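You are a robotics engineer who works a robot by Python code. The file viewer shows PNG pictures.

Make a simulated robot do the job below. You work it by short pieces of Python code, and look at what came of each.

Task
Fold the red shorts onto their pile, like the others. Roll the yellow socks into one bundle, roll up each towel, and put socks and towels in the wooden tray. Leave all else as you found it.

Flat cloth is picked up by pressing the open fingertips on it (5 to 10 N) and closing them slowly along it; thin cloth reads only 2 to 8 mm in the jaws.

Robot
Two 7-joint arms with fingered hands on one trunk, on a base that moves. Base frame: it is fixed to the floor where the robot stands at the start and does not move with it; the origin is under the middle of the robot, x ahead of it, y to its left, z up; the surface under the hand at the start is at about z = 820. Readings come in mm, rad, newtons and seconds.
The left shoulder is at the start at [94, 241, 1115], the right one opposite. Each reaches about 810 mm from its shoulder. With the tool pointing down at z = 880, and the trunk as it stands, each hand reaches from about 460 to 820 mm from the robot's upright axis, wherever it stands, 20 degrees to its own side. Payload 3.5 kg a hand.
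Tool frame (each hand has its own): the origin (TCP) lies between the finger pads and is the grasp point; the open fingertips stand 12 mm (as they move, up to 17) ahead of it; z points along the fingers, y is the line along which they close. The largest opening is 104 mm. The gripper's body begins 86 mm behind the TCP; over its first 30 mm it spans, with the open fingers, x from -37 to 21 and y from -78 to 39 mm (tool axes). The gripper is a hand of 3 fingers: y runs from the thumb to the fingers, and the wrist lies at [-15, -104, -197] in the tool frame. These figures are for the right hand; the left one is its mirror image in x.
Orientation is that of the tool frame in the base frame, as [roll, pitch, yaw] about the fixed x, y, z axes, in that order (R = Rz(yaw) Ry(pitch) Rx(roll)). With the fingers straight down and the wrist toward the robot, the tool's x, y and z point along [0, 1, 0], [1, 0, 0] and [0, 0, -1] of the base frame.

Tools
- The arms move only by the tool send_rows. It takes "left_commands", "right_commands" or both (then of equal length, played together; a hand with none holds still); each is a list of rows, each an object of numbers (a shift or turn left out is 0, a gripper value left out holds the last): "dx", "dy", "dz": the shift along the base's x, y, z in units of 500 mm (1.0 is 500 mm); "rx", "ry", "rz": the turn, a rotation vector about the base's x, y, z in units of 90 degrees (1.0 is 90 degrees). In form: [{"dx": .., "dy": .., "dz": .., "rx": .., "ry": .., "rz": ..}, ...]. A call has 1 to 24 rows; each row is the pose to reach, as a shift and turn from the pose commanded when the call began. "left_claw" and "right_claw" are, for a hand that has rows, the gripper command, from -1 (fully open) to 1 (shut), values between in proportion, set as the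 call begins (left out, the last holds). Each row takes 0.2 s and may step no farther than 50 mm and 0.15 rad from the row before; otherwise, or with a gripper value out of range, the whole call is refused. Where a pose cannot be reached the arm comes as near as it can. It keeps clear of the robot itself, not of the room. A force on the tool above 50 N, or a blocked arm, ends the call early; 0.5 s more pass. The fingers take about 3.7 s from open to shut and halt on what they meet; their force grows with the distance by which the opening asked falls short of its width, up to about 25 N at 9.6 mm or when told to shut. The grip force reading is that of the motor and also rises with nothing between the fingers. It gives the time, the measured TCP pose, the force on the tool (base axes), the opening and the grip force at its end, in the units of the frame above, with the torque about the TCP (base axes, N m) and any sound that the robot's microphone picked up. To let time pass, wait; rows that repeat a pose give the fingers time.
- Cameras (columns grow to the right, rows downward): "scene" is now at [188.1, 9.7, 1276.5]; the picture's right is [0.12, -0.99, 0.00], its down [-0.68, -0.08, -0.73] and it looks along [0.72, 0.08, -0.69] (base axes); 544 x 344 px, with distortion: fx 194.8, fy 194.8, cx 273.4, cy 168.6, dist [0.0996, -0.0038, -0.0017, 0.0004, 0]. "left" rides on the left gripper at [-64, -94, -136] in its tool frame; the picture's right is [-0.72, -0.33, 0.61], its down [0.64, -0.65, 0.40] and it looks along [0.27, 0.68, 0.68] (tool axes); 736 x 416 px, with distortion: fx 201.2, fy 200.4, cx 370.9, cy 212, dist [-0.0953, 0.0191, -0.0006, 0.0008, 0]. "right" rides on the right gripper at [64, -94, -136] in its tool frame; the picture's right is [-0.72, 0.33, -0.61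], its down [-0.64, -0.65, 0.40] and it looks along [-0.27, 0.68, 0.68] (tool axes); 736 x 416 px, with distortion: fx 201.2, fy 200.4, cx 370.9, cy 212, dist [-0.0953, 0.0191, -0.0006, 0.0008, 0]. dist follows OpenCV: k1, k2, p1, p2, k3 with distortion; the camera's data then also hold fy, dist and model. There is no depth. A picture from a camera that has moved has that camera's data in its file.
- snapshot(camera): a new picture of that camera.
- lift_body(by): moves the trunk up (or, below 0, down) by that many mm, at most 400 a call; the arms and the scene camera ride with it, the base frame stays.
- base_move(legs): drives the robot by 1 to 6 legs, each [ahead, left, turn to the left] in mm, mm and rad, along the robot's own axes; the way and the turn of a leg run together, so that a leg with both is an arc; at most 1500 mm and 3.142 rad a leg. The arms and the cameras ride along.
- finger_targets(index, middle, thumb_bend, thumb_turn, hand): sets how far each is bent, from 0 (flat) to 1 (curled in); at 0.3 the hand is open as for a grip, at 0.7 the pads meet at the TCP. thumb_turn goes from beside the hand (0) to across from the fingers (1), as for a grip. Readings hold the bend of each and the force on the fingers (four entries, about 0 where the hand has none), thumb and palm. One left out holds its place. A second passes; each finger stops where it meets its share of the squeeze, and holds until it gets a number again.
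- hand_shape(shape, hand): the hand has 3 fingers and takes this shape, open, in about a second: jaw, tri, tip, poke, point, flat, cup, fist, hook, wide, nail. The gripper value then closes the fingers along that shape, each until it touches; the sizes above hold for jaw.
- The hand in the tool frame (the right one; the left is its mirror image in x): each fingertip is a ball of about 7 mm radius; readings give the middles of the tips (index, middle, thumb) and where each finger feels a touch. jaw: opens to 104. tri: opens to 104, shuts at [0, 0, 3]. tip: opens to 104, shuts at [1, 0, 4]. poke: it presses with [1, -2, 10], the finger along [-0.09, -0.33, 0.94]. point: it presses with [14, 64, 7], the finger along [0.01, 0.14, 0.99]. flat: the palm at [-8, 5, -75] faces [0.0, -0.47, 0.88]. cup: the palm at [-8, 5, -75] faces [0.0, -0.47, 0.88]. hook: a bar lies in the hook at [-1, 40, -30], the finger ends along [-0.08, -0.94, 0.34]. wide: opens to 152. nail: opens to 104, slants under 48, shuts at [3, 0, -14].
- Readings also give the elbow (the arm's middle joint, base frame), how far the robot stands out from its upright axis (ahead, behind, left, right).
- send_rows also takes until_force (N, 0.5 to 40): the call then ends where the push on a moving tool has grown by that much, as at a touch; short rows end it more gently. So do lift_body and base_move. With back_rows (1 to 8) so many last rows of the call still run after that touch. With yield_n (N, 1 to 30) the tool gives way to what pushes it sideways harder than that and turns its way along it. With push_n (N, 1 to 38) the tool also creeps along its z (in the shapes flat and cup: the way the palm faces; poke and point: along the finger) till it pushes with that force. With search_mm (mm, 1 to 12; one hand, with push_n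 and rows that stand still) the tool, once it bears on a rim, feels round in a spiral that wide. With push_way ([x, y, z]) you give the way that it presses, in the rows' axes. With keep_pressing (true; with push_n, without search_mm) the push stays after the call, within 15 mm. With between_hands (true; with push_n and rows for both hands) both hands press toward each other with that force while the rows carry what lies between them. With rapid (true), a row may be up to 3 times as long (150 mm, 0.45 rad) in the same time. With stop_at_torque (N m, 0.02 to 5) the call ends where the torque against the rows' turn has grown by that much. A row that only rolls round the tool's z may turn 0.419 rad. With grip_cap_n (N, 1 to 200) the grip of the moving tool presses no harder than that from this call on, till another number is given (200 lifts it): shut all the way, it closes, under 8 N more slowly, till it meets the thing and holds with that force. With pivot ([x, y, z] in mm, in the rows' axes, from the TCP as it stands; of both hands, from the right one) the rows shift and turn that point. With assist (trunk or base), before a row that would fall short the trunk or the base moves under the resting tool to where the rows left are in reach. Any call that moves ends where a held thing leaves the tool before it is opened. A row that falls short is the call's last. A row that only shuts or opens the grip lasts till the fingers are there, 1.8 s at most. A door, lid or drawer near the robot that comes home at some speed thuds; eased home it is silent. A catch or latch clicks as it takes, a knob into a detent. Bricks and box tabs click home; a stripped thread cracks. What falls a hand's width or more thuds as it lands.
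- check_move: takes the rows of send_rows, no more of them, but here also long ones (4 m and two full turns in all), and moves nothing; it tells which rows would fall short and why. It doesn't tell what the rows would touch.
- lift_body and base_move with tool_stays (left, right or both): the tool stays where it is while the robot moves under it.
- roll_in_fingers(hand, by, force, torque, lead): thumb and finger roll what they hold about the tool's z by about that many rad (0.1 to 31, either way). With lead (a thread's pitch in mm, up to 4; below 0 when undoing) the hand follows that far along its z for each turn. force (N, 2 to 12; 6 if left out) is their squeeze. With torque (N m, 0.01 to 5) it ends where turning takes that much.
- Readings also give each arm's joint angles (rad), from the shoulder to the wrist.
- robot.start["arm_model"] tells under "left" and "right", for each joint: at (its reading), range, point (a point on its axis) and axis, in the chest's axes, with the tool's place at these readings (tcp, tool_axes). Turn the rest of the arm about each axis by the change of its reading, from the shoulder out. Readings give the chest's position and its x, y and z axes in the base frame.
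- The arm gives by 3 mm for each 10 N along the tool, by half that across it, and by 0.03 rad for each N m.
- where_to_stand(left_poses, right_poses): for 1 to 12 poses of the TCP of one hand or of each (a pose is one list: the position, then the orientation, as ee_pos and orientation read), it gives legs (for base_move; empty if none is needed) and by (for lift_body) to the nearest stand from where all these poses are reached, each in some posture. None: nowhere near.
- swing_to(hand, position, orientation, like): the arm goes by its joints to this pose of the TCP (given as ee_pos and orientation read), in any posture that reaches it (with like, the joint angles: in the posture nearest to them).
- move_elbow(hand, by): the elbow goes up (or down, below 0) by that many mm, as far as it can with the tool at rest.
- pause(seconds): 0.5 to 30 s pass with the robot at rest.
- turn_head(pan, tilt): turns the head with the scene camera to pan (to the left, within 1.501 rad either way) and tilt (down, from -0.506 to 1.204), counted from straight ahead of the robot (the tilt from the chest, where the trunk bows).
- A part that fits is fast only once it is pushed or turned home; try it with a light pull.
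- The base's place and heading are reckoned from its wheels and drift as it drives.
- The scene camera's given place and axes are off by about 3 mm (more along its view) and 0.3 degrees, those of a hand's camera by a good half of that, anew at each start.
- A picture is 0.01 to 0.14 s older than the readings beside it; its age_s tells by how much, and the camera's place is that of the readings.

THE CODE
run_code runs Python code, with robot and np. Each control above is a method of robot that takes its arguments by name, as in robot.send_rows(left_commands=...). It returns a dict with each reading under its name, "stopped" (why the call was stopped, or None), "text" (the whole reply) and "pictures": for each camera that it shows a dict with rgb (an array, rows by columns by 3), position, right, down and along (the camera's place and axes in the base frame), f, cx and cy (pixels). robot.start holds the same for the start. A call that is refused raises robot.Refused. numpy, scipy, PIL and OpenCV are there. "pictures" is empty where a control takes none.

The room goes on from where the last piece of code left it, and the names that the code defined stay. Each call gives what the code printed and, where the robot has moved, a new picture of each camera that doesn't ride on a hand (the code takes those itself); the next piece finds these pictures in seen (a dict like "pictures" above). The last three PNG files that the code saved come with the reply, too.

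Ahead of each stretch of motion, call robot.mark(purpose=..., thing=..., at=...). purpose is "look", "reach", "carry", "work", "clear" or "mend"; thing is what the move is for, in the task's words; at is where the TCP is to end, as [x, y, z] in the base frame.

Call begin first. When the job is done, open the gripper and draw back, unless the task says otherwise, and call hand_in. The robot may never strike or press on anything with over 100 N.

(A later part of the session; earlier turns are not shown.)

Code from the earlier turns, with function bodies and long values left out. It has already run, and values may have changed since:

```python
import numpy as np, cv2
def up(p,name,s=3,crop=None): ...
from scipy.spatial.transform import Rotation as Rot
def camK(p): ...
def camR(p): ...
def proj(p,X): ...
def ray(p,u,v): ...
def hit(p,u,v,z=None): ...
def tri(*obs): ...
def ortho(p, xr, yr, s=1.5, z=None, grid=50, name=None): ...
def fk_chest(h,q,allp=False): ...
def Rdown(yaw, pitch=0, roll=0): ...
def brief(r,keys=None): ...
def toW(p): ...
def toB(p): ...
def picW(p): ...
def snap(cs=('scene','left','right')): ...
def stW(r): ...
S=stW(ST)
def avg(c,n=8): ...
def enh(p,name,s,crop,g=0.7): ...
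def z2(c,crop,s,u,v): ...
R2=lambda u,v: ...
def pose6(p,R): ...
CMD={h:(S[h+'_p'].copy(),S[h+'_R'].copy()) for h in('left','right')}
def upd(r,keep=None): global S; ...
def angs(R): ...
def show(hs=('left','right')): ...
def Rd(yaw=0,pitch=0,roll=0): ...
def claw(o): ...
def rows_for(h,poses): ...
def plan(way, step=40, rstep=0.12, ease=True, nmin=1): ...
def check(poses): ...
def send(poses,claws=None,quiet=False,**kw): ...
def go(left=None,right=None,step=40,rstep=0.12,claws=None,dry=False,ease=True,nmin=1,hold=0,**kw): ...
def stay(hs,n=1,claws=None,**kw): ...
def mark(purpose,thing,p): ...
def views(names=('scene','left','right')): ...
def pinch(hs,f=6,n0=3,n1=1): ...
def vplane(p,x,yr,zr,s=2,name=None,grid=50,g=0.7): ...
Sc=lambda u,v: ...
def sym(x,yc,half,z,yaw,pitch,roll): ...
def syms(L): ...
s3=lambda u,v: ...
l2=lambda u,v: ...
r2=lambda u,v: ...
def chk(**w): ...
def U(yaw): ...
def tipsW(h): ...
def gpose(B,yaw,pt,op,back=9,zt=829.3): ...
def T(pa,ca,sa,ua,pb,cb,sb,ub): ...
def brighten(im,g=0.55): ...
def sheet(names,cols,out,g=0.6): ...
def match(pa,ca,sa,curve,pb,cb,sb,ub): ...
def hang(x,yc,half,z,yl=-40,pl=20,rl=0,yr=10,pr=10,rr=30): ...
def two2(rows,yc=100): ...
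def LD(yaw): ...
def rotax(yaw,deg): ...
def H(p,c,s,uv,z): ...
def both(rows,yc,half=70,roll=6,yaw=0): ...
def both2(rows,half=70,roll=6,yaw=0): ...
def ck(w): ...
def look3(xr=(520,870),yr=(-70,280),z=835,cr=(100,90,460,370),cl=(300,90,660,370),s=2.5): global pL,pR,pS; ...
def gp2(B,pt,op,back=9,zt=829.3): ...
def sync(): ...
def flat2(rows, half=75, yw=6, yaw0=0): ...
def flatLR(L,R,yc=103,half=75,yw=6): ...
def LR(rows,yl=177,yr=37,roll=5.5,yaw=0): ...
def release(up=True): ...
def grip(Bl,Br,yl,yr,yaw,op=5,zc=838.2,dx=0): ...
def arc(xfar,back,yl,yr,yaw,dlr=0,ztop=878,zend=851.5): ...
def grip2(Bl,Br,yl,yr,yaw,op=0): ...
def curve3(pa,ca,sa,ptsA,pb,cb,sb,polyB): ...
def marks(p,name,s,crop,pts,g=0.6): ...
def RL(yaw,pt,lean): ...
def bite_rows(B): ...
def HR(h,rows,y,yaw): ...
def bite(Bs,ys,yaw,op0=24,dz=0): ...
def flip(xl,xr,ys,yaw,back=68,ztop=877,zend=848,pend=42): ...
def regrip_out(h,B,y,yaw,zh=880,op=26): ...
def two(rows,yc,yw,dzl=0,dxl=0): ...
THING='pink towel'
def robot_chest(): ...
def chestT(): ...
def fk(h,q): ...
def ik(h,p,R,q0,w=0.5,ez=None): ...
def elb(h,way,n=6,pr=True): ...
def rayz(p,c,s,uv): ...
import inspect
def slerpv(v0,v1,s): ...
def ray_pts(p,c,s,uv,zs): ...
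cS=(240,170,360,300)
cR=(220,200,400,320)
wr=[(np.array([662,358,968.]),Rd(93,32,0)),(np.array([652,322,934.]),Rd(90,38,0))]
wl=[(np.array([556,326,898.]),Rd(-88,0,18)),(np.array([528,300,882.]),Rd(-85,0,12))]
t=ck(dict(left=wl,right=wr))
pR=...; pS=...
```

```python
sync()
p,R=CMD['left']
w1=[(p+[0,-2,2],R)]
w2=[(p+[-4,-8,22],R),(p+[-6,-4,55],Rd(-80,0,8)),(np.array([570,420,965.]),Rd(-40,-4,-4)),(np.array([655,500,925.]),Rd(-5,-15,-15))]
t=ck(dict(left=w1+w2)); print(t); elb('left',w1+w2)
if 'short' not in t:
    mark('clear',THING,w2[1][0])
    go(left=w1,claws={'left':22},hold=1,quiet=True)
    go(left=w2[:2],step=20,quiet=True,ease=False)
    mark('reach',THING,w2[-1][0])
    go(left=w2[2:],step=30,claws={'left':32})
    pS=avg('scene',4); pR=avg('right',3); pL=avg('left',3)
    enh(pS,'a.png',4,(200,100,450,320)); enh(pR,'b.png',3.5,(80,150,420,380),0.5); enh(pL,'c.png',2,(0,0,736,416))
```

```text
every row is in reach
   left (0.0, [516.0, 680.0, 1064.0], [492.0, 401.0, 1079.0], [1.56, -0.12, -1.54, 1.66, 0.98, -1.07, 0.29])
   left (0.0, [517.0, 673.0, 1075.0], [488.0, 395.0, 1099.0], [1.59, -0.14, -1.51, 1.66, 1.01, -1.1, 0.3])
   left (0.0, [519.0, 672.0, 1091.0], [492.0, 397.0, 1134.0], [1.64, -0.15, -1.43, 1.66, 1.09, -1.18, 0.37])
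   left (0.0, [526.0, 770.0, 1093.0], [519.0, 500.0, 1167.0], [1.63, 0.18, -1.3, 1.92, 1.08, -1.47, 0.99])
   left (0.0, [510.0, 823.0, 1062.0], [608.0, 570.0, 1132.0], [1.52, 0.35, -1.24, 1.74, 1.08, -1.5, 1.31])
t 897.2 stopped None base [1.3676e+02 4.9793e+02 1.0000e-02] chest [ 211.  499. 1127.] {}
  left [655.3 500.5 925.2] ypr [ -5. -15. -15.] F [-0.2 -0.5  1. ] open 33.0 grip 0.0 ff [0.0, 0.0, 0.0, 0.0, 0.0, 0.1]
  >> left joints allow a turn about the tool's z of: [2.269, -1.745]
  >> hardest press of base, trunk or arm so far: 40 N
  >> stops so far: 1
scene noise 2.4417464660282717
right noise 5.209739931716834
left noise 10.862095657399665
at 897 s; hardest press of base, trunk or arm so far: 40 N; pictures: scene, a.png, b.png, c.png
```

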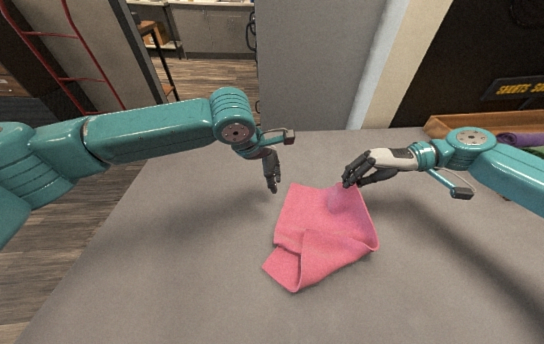

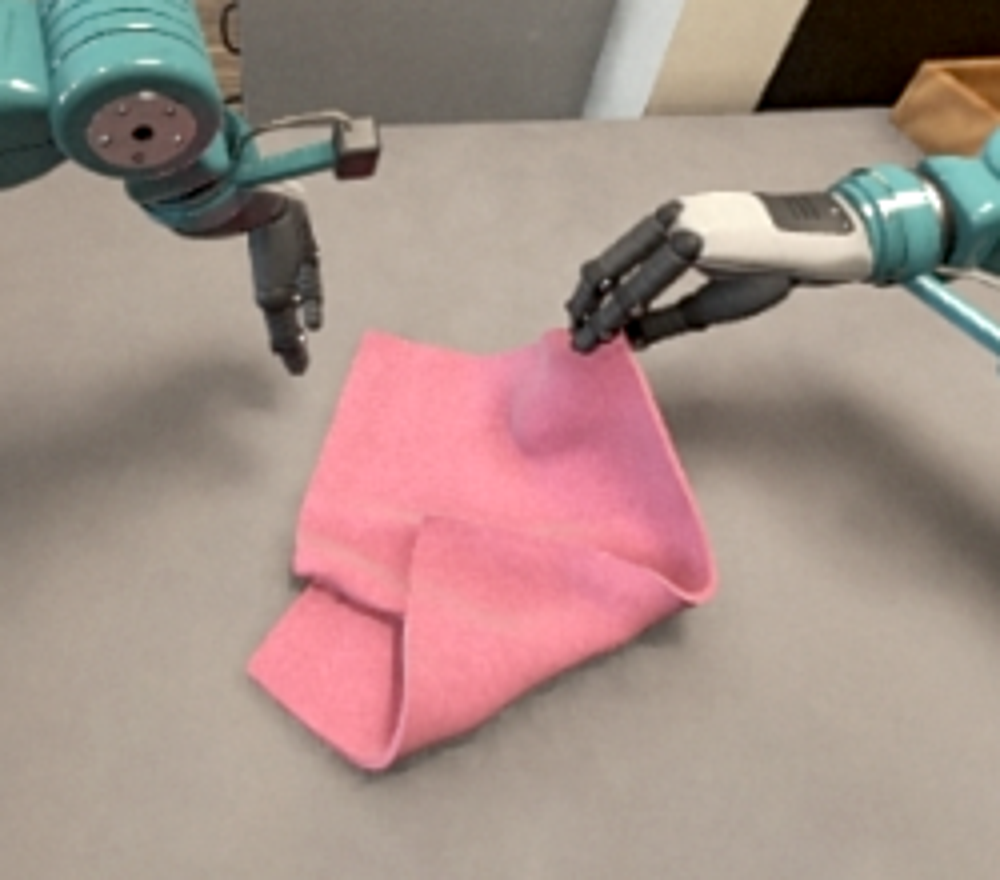

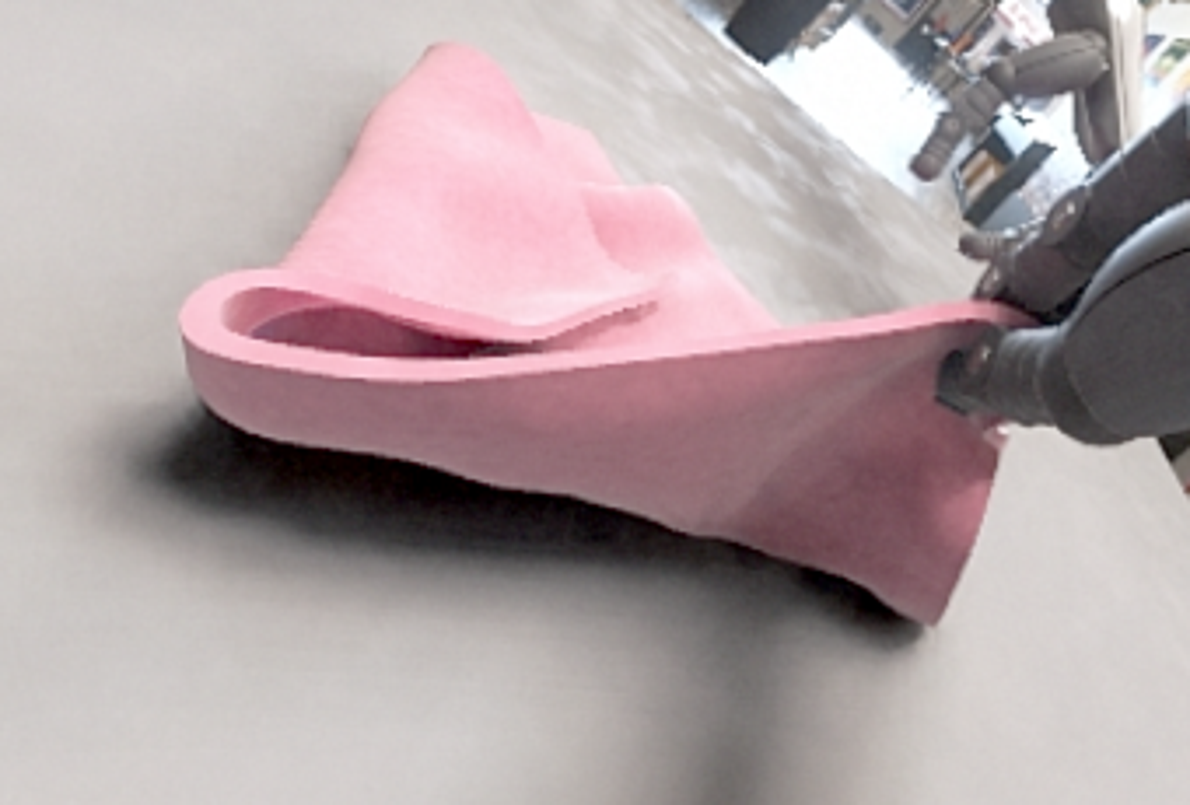

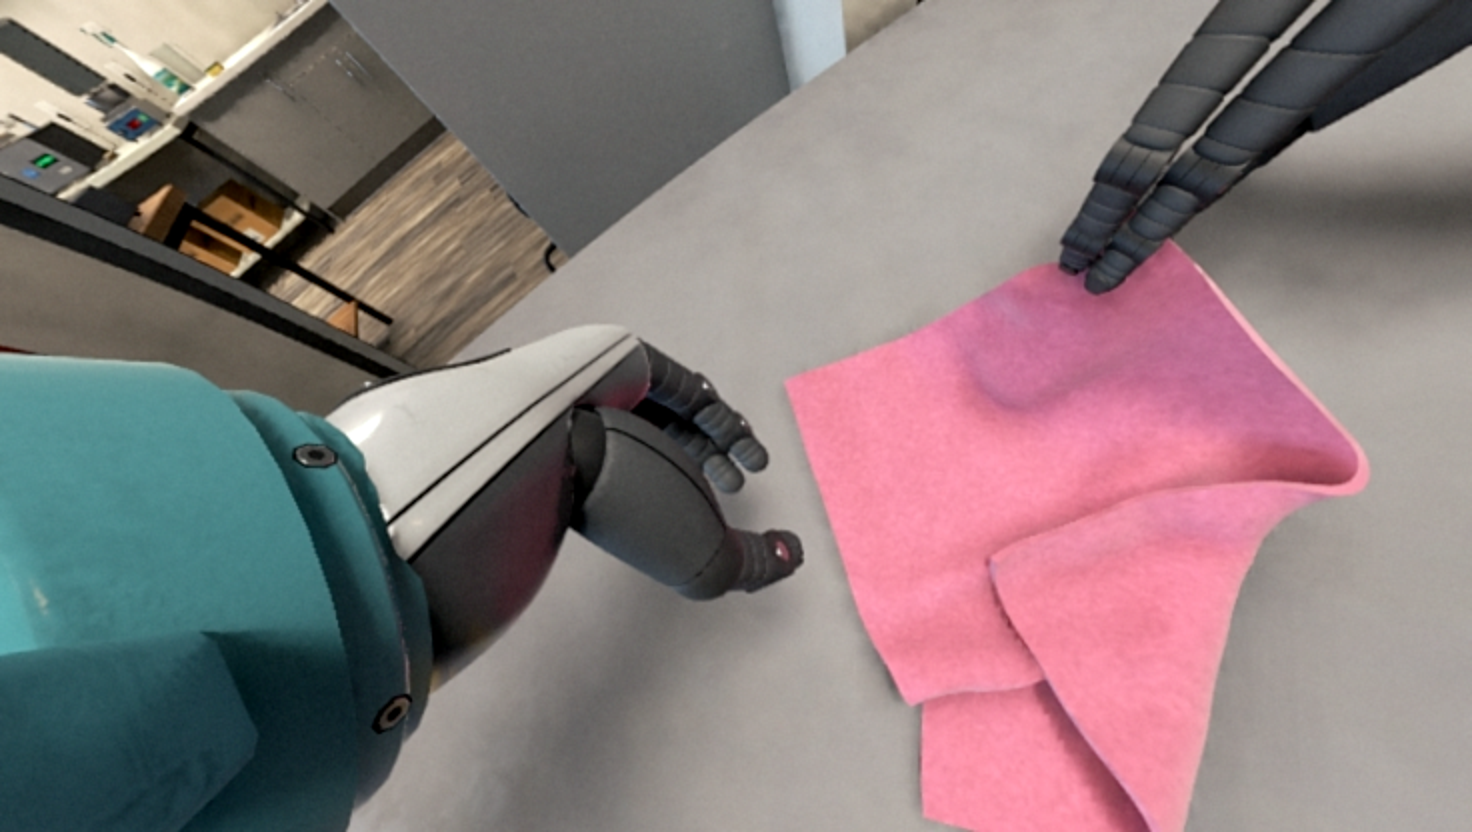

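```python
cS=(270,160,400,260); cL=(360,90,700,380); cR=(80,150,420,380)
enh(pS,'a.png',8,cS); enh(pL,'b.png',3.5,cL)
ortho(pL,(500,800),(250,560),2.5,z=827,grid=50,name='c.png')
print('F',T(pL,(0,0),2,(786,383),pS,(200,100),4,(364,331)))
curve3(pL,(0,0),2,[(840,360),(900,338),(950,315),(990,290),(1030,268)],pS,(200,100),4,[(364,331),(400,341),(450,351),(490,356),(520,350),(540,340),(550,330),(572,329)])
curve3(pR,cR,3.5,[(935,625),(965,565),(985,510),(1000,450)],pL,(0,0),2,[(786,383),(840,360),(900,338),(950,315),(990,290),(1030,268),(1060,263)])
```

```text
F (array([749.2, 449.3, 831.5]), [3.0, 3.0])
(840, 360) [428. 347.] (array([748. , 399.9, 814.7]), [0.1, 0.1])
(900, 338) [485. 355.] (array([726.1, 360.9, 829.8]), [0.1, 0.1])
(950, 315) [523. 348.] (array([702. , 343.8, 865.4]), [0.0, 0.0])
(990, 290) [547. 333.] (array([684.9, 338.6, 899.6]), [0.1, 0.1])
(1030, 268) [572. 329.] (array([674.7, 328.2, 915.5]), [0.5, 0.5])
(935, 625) [897. 339.] (array([726.5, 362.9, 827.7]), [1.2, 1.2])
(965, 565) [965. 306.] (array([698.5, 336.6, 871.4]), [0.0, 0.0])
(985, 510) [984. 294.] (array([689.2, 335.9, 890.5]), [0.0, 0.0])
(1000, 450) [988. 291.] (array([682.7, 343.6, 905. ]), [0.0, 0.0])
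at 897 s; hardest press of base, trunk or arm so far: 40 N; pictures: a.png, b.png, c.png
```

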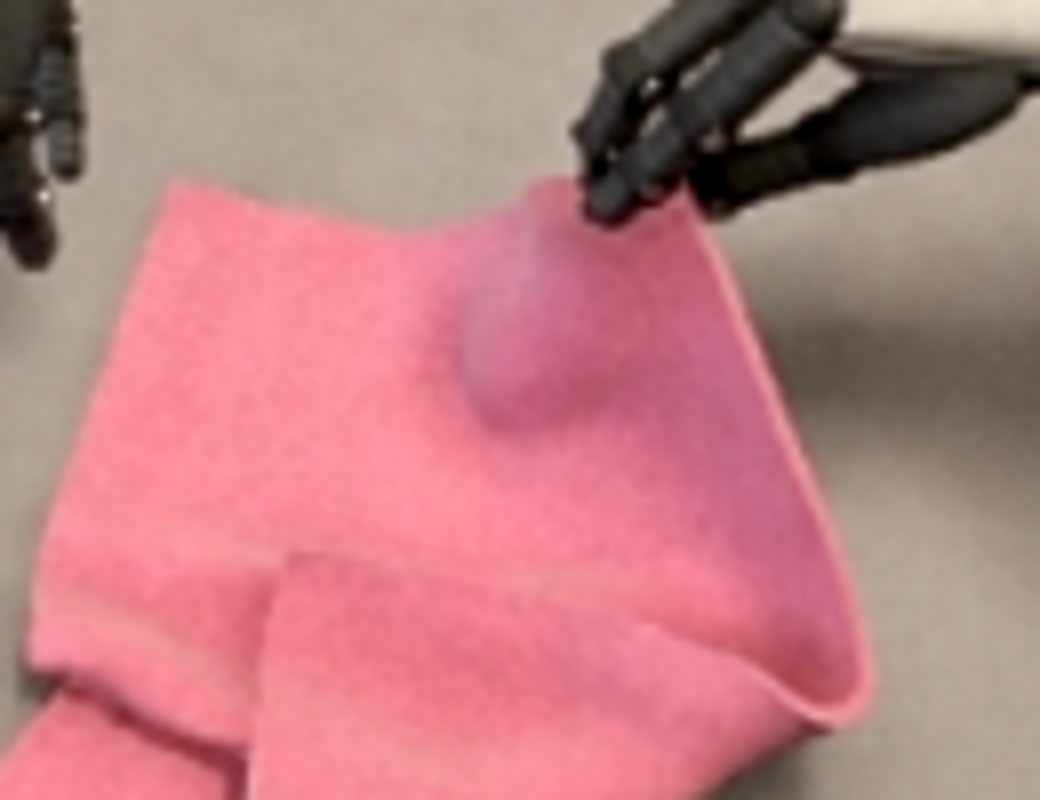

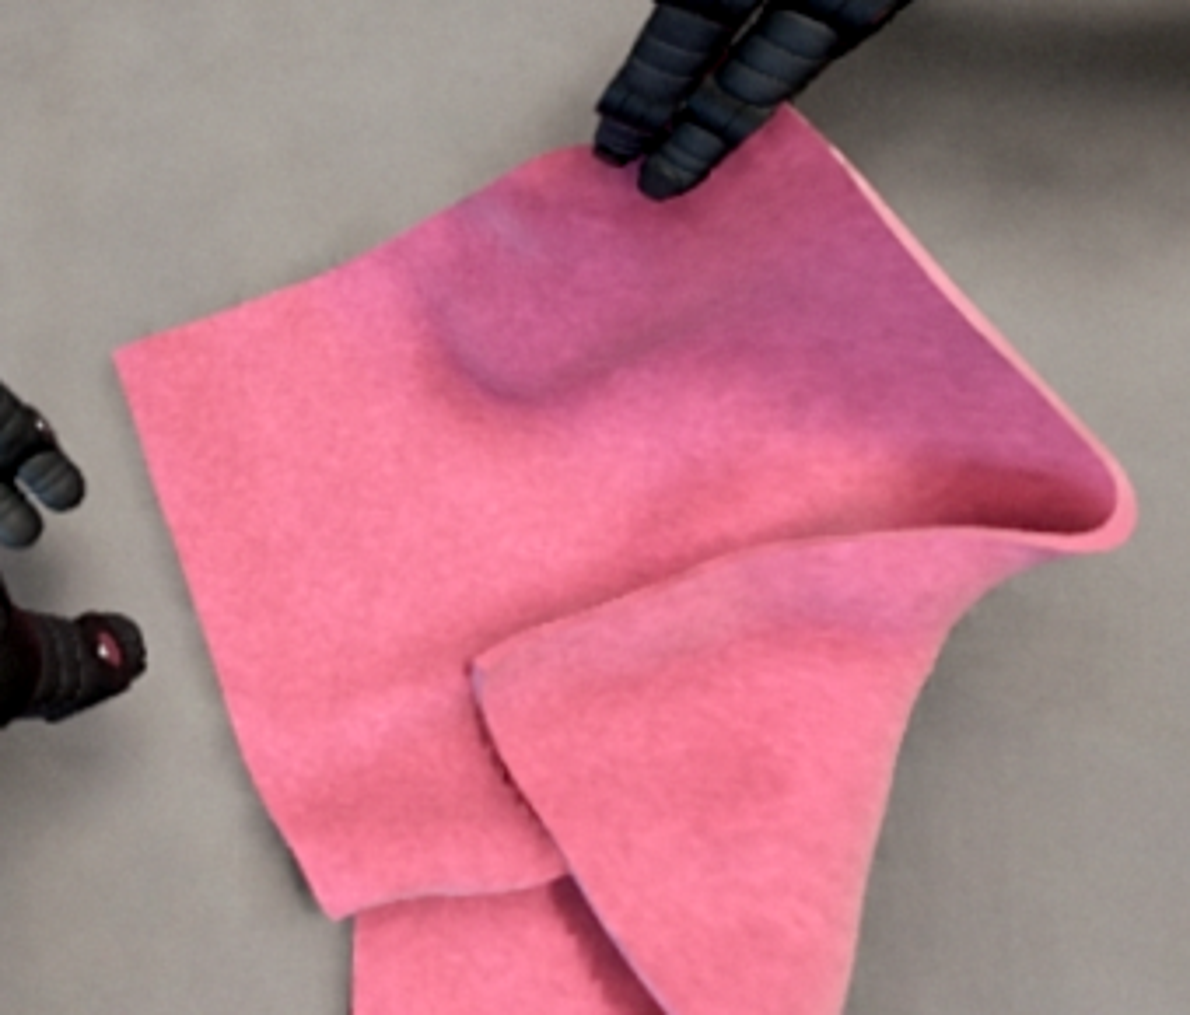

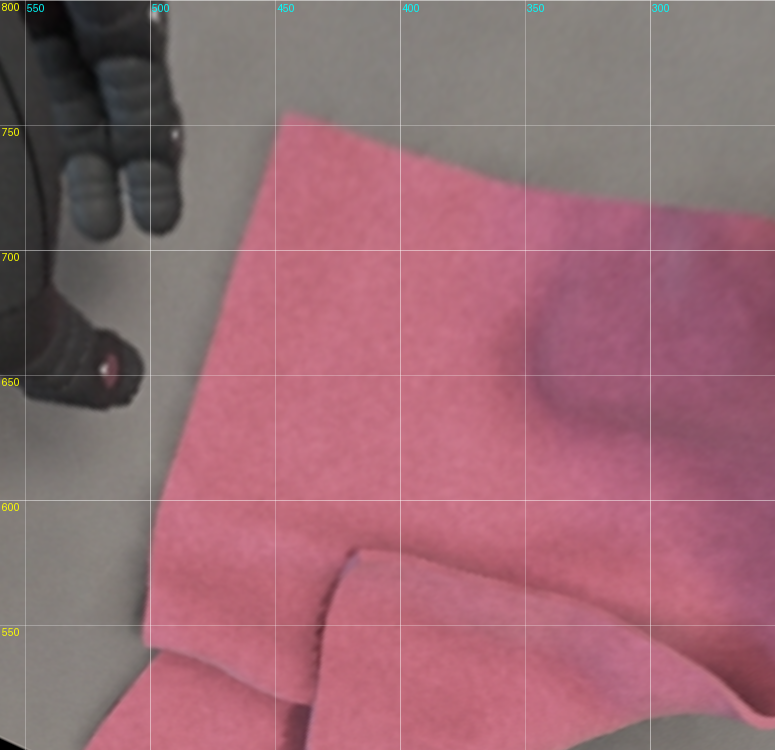

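```python
mark('reach',THING,np.array([725,400,845.]))
r=robot.base_move(legs=[[0,-190,0]],tool_stays='both'); upd(r); sync(); show()
bx,by=S['base'][:2]; CH=chestT(); print(bx,by)
print(S['left_elbow'] if 'left_elbow' in S else [k for k in S if 'elbow' in k])
```

```text
t 901.7 stopped None base [1.4491e+02 3.0914e+02 2.0000e-02] chest [ 213.  313. 1127.] {}
  left [653.  506.1 925.6] ypr [ -5. -15. -15.] F [ 0.3 -0.6  0.7] open 33.0 grip 0.1 ff [0.1, 0.0, 0.1, 0.1, 0.0, 0.0]
  right [651.3 328.4 932.9] ypr [90. 38.  0.] F [ 0.7 -1.  -0.1] open 0.0 grip 25.3 ff [0.0, 0.1, 0.1, 0.0, 0.1, 0.0]
  >> hardest press of base, trunk or arm so far: 40 N
  >> stops so far: 1
144.9052703055651 309.14247951013
[495.0, -326.0, 1100.0]
at 902 s; hardest press of base, trunk or arm so far: 40 N; pictures: scene
```

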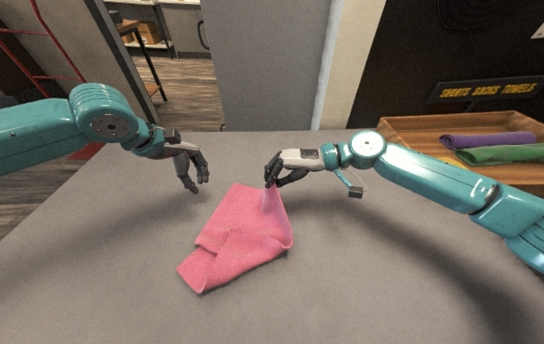

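```python
sync()
def Rb(yaw,pitch,lean):  # bite pose leaning about the heading axis
    return Rot.from_euler('z',yaw,degrees=True).as_matrix()@Rot.from_euler('x',lean,degrees=True).as_matrix()@Rd(0,pitch,0)
print(Rb(0,-30,-30)[:,2].round(2), Rd(0,-30,-30)[:,2].round(2))
wr=[(np.array([682,332,962.]),Rd(82,30,0)),(np.array([708,338,988.]),Rd(74,24,0))]
wl=[(np.array([690,475,915.]),Rb(-12,-20,-22)),(np.array([722,440,895.]),Rb(-18,-25,-30))]
t=ck(dict(left=wl,right=wr)); print(t); elb('left',wl); elb('right',wr)
print(ck(dict(left=wl+[(np.array([722,385,850.]),Rb(-18,-35,-40))]))); elb('left',wl+[(np.array([722,385,850.]),Rb(-18,-35,-40))])
```

```text
[-0.5  -0.43 -0.75] [-0.43 -0.5  -0.75]
every row is in reach
   left (0.0, [459.0, 745.0, 1084.0], [680.0, 576.0, 1114.0], [1.58, 0.76, -1.31, 1.56, 1.59, -1.24, 0.59])
   left (0.0, [497.0, 681.0, 1068.0], [750.0, 562.0, 1080.0], [1.54, 0.5, -1.27, 1.1, 1.77, -1.32, 0.24])
   right (0.0, [496.0, -76.0, 1070.0], [671.0, 143.0, 1081.0], [1.55, 0.63, -1.39, 1.62, 2.12, -0.62, -0.8])
   right (0.0, [509.0, -61.0, 1119.0], [674.0, 165.0, 1126.0], [1.75, 0.57, -1.54, 1.59, 1.96, -0.58, -0.47])
every row is in reach
   left (0.0, [459.0, 745.0, 1084.0], [680.0, 576.0, 1114.0], [1.58, 0.76, -1.31, 1.56, 1.59, -1.24, 0.59])
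   left (0.0, [497.0, 681.0, 1068.0], [750.0, 562.0, 1080.0], [1.54, 0.5, -1.27, 1.1, 1.77, -1.32, 0.24])
   left (0.0, [522.0, 563.0, 1055.0], [796.0, 523.0, 1010.0], [1.51, 0.1, -1.23, 0.38, 1.89, -1.49, -0.13])
at 902 s; hardest press of base, trunk or arm so far: 40 N; pictures: scene
```

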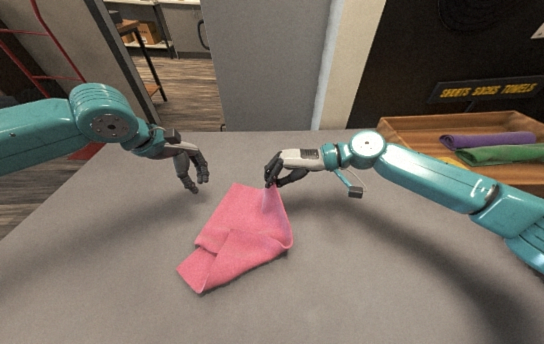

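```python
mark('reach',THING,wl[-1][0])
go(left=wl,right=wr,step=18,claws={'left':30})
pS=avg('scene',4); pR=avg('right',3); pL=avg('left',3)
cS=(160,120,320,300); cL=(280,120,620,400); cR=(130,170,430,390)
enh(pS,'a.png',6,cS); enh(pR,'b.png',4,cR,0.5); enh(pL,'c.png',3.5,cL)
```

```text
t 903.5 stopped None base [1.4492e+02 3.0904e+02 2.0000e-02] chest [ 213.  313. 1127.] {}
  left [722.  440.6 895. ] ypr [-31. -22. -33.] F [0.2 0.1 2. ] open 31.7 grip 0.0 ff [0.0, 0.0, 0.0, 0.0, 0.0, 0.0]
  right [708.  338.1 988.2] ypr [74. 24. -0.] F [ 0.2 -0.5 -0.1] open 0.0 grip 25.0 ff [0.0, 0.0, 0.0, 0.0, 0.0, 0.0]
  >> left joints allow a turn about the tool's z of: [0.698, -1.571]
  >> right joints allow a turn about the tool's z of: [0.175, -1.571]
  >> hardest press of base, trunk or arm so far: 40 N
  >> stops so far: 1
scene noise 2.639093137254902
right noise 8.472025893603679
left noise 2.64356884057971
at 904 s; hardest press of base, trunk or arm so far: 40 N; pictures: scene, a.png, b.png, c.png
```

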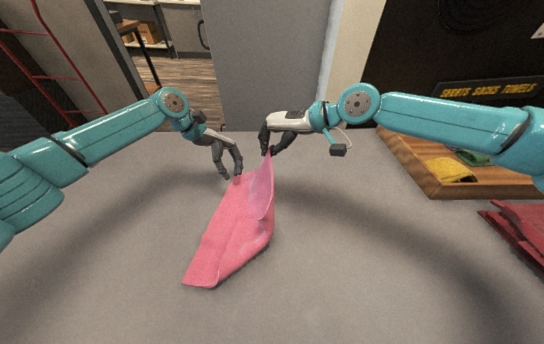

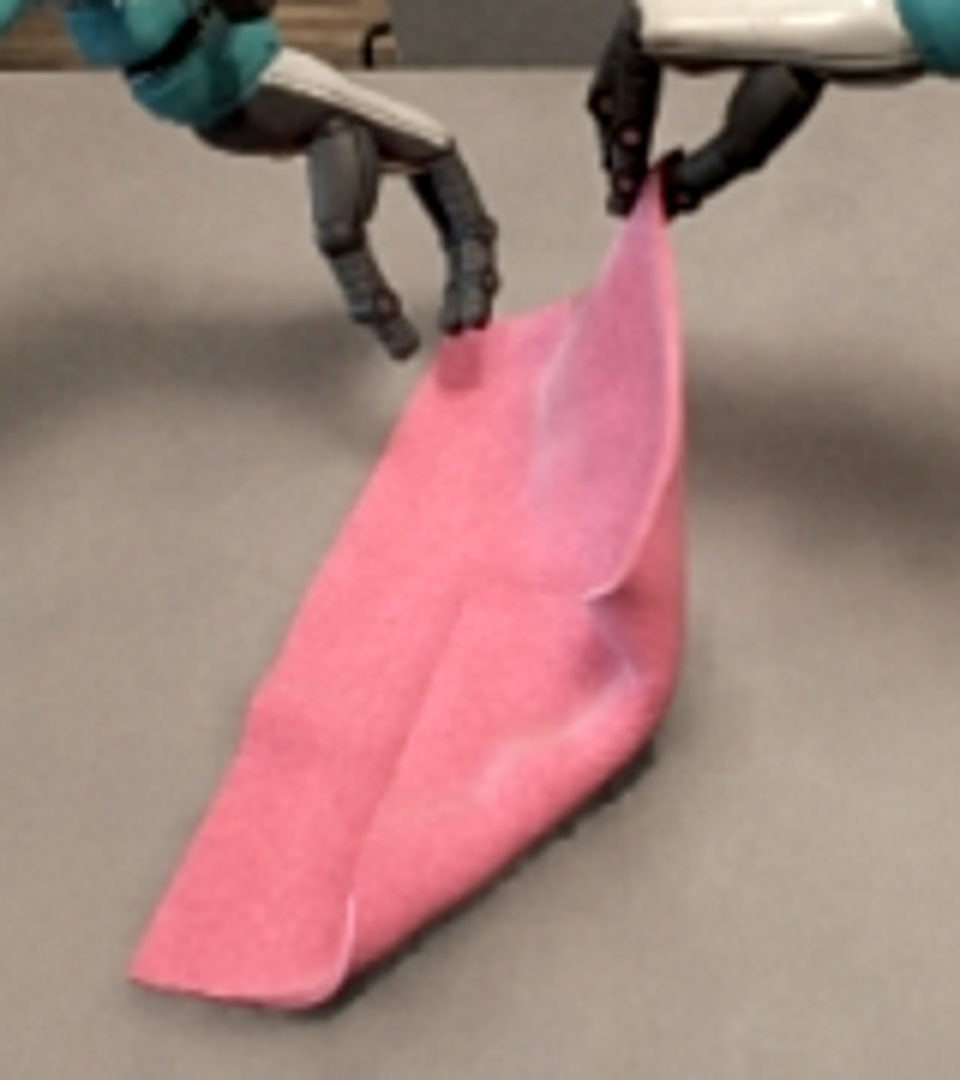

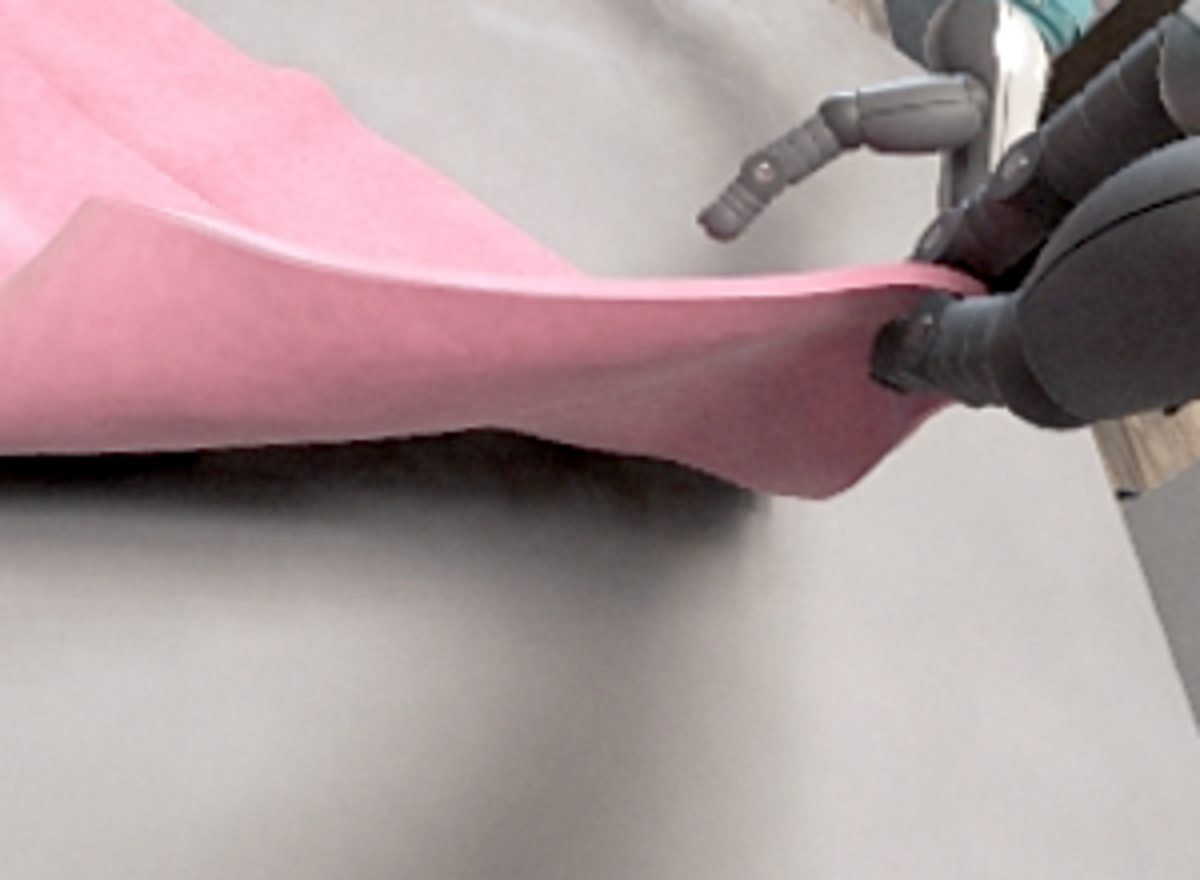

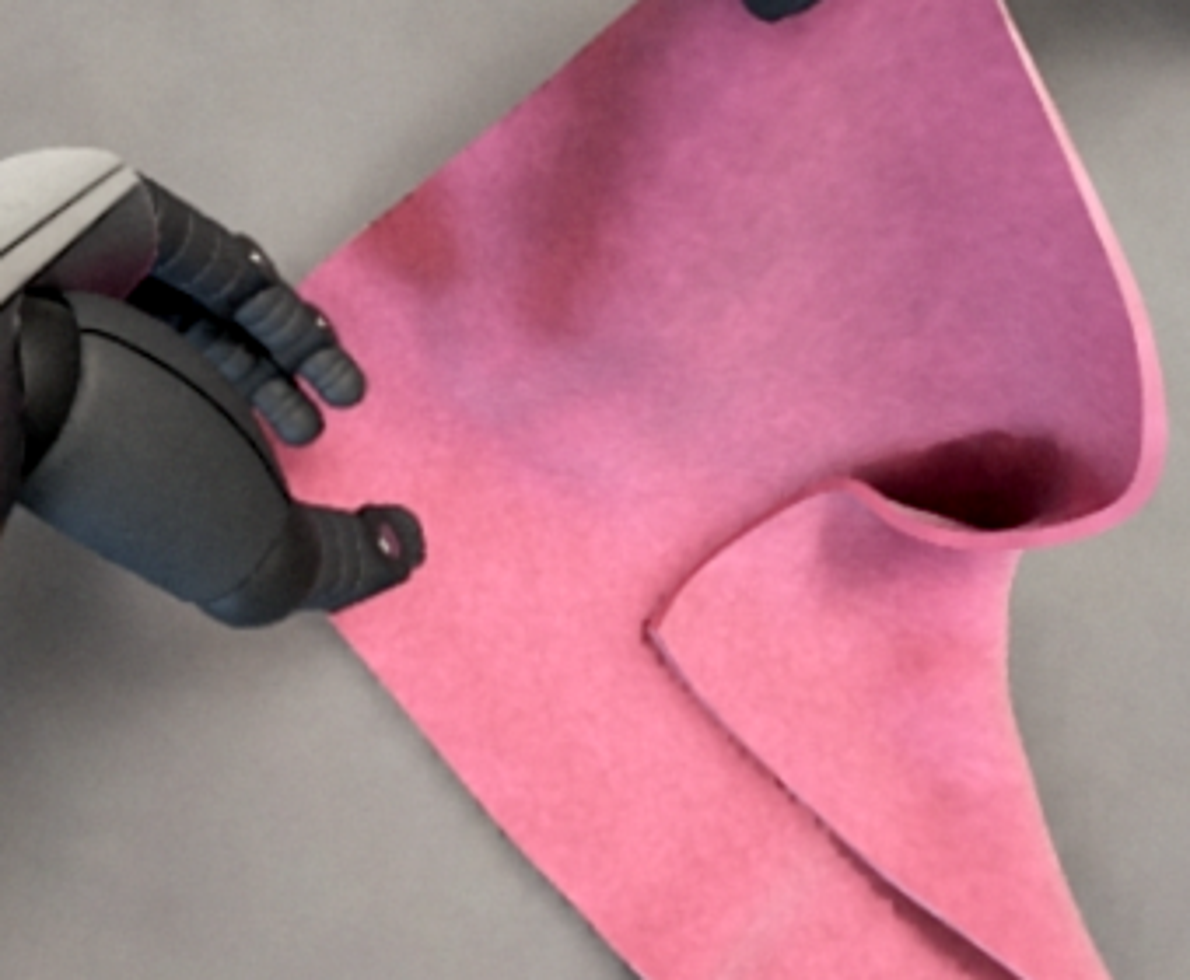

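```python
polyL=[(200,365),(250,328),(300,285),(370,222),(450,160),(550,78),(640,0),(700,-50)]
curve3(pR,cR,4,[(760,490),(800,498),(830,496),(870,465),(910,430),(950,400)],pL,cL,3.5,polyL)
print()
curve3(pS,cS,6,[(495,320),(530,312),(570,297),(595,283),(610,255),(630,215)],pL,cL,3.5,polyL)
print('long hem',ray_pts(pL,cL,3.5,(330,615),[827]),ray_pts(pL,cL,3.5,(640,975),[827]),ray_pts(pS,cS,6,(440,345),[827]),ray_pts(pS,cS,6,(360,500),[827]))
print(ray_pts(pR,cR,4,(760,492),[823]))
```

```text
(760, 490) [200. 365.] (array([798.4, 428.9, 798.1]), [4.6, 4.6])
(800, 498) [296. 288.] (array([777.7, 393.7, 847.9]), [0.0, 0.0])
(830, 496) [396. 202.] (array([758.9, 367. , 888.5]), [0.0, 0.0])
(870, 465) [518. 104.] (array([739.3, 348.2, 929.8]), [0.0, 0.0])
(910, 430) [618.  19.] (array([727.5, 338.1, 957.6]), [0.0, 0.0])
(950, 400) [699. -49.] (array([720.6, 332.1, 976.4]), [0.9, 0.9])

(495, 320) [209. 358.] (array([789.7, 428.9, 832.4]), [0.1, 0.1])
(530, 312) [269. 312.] (array([778.8, 406.8, 849.4]), [0.1, 0.1])
(570, 297) [339. 250.] (array([768. , 382.9, 871. ]), [0.1, 0.1])
(595, 283) [394. 203.] (array([758.8, 368.3, 889.5]), [0.1, 0.1])
(610, 255) [474. 141.] (array([744.1, 358.3, 921.2]), [0.1, 0.1])
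(630, 215) [597.  37.] (array([728.4, 346.9, 958.3]), [0.0, 0.0])
long hem [array([702., 470., 827.])] [array([571., 495., 827.])] [array([775., 457., 827.])] [array([670., 477., 827.])]
[array([776., 409., 823.])]
at 904 s; hardest press of base, trunk or arm so far: 40 N; pictures: none, as the robot has not moved
```

```python
sync()
RB=Rb(-8,-28,-40); Pb=np.array([763,397,853.]); a=RB[:,2]
wl=[(Pb-34*a+[2,0,0],RB),(Pb,RB)]
t=ck(dict(left=wl)); print(t); elb('left',wl)
if 'short' not in t:
    mark('reach',THING,Pb)
    go(left=wl,step=13,claws={'left':30})
    print(tipsW('left').round())
    pS=avg('scene',3); pR=avg('right',3); pL=avg('left',3)
    enh(pS,'a.png',8,(190,130,300,240)); enh(pR,'b.png',6,(230,200,410,330),0.5); enh(pL,'c.png',4,(280,120,520,340))
```

```text
every row is in reach
   left (1.1, [527.0, 561.0, 1079.0], [804.0, 567.0, 1037.0], [1.59, 0.09, -1.17, 0.2, 1.88, -1.37, -0.12])
   left (0.0, [514.0, 613.0, 1044.0], [785.0, 550.0, 1014.0], [1.47, 0.27, -1.2, 0.65, 1.85, -1.25, 0.1])
t 906.8 stopped None base [1.4492e+02 3.0904e+02 2.0000e-02] chest [ 213.  313. 1127.] {}
  left [762.5 396.3 852.9] ypr [-27. -21. -43.] F [ 0.8 -0.4  1.4] open 31.7 grip 0.0 ff [0.1, 0.0, 0.0, 0.0, 0.0, 0.0]
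  >> left joints allow a turn about the tool's z of: [0.175, -0.873]
  >> hardest press of base, trunk or arm so far: 40 N
  >> stops so far: 1
[[778. 380. 846.]
 [779. 393. 836.]
 [742. 405. 860.]]
scene noise 2.432984567373461
right noise 2.711494913600892
left noise 4.115847312221293
at 907 s; hardest press of base, trunk or arm so far: 40 N; pictures: scene, a.png, b.png, c.png
```

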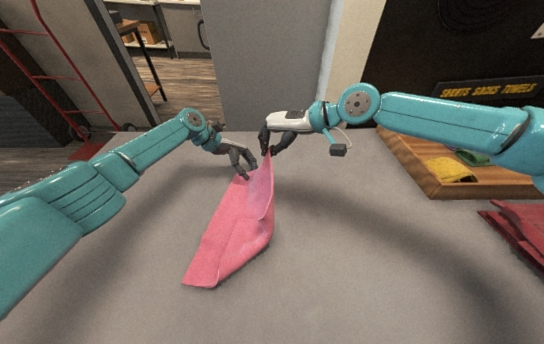

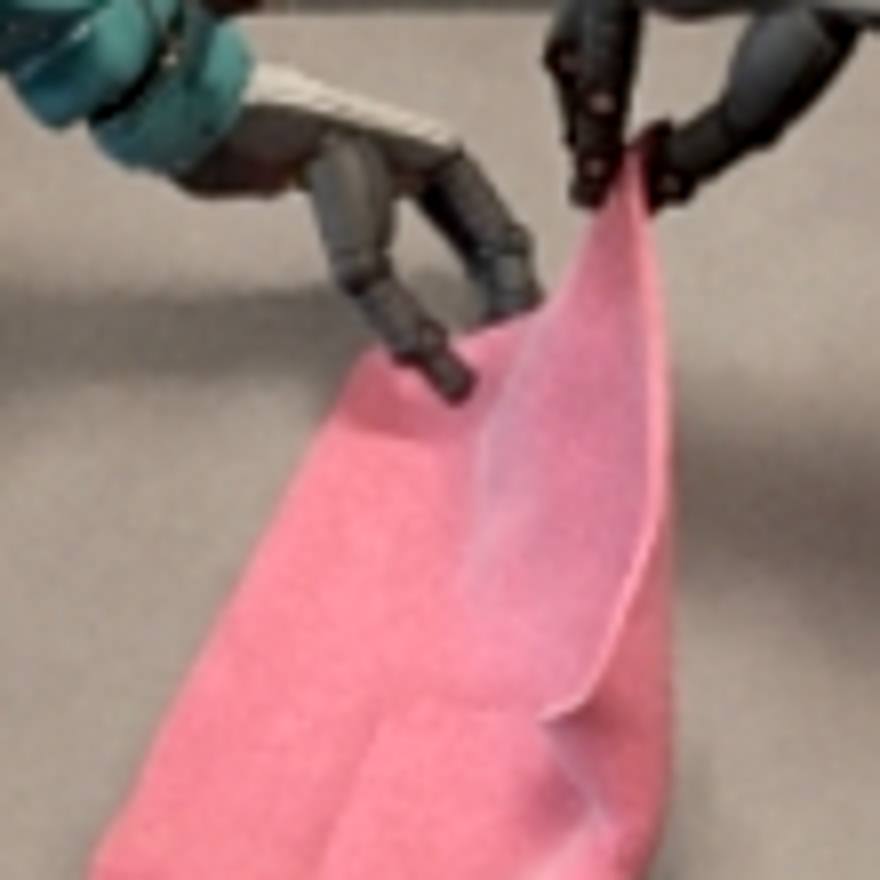

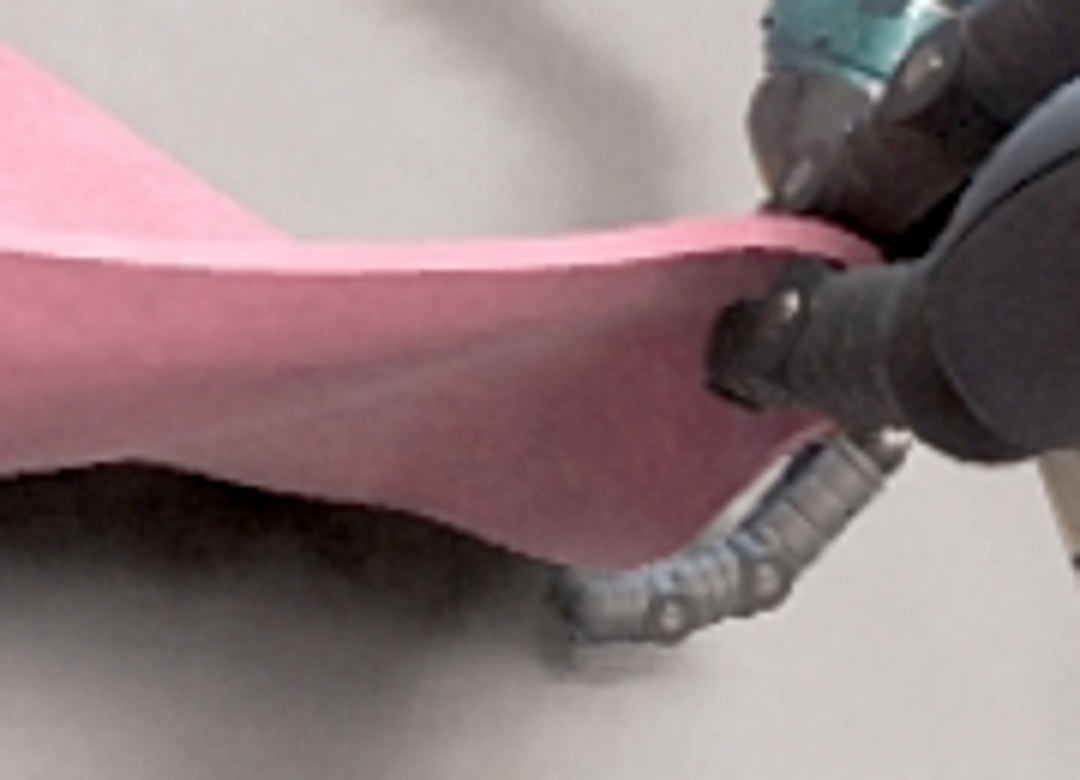

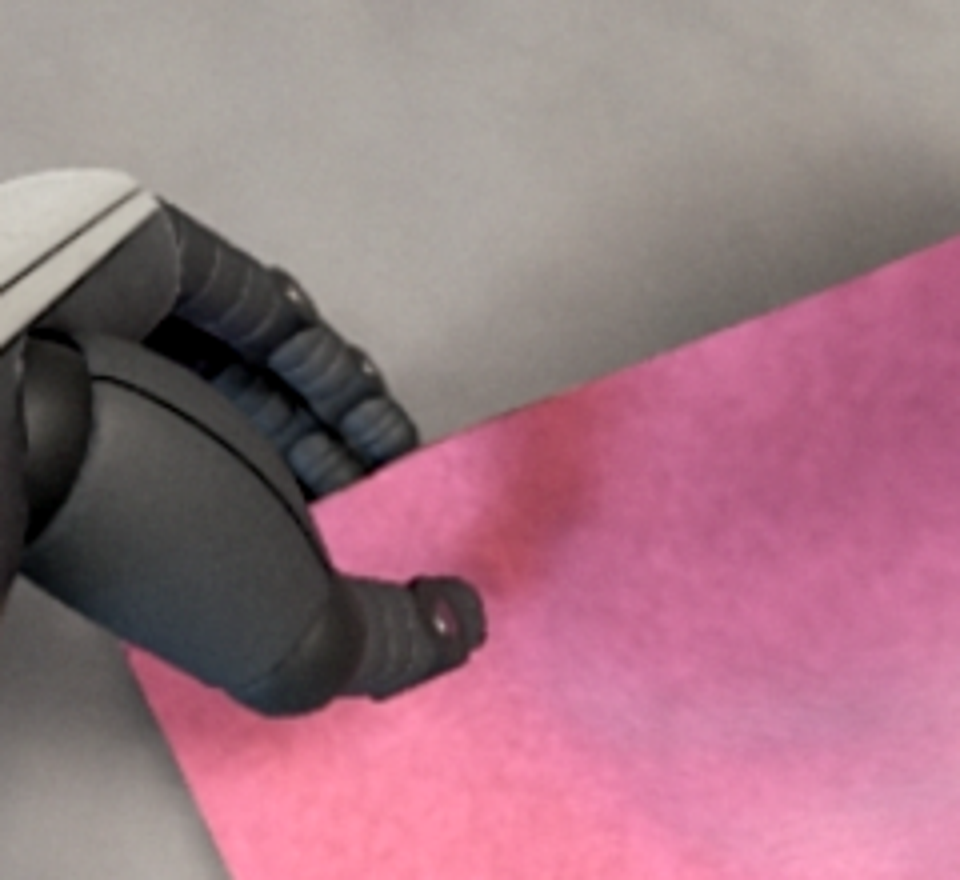

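```python
sync()
go(left=[(Pb+[-5,-1,0],Rb(-8,-33,-40))],nmin=3,ease=False,hold=1,claws={'left':0})
print(S['left_fingertips'])
pS=avg('scene',3); pR=avg('right',3); pL=avg('left',3)
enh(pS,'a.png',8,(190,130,300,240)); enh(pR,'b.png',6,(230,200,410,330),0.5); enh(pL,'c.png',4,(280,120,520,340))
```

```text
t 908.0 stopped None base [1.4492e+02 3.0904e+02 2.0000e-02] chest [ 212.  313. 1128.] {}
  left [758.3 396.  853.2] ypr [-31. -25. -45.] F [0.1 0.3 2.1] open 6.6 grip 0.1 ff [0.0, 0.0, 0.1, 0.1, 0.1, 0.0]
  >> left joints allow a turn about the tool's z of: [0.0, -0.524]
  >> hardest press of base, trunk or arm so far: 40 N
  >> stops so far: 1
[[-5.8, 13.1, 4.0], [11.2, 6.1, 3.5], [0.6, -12.9, 3.8]]
scene noise 2.6204293490652075
right noise 3.665150109740803
left noise 4.565005095108695
at 909 s; hardest press of base, trunk or arm so far: 40 N; pictures: scene, a.png, b.png, c.png
```

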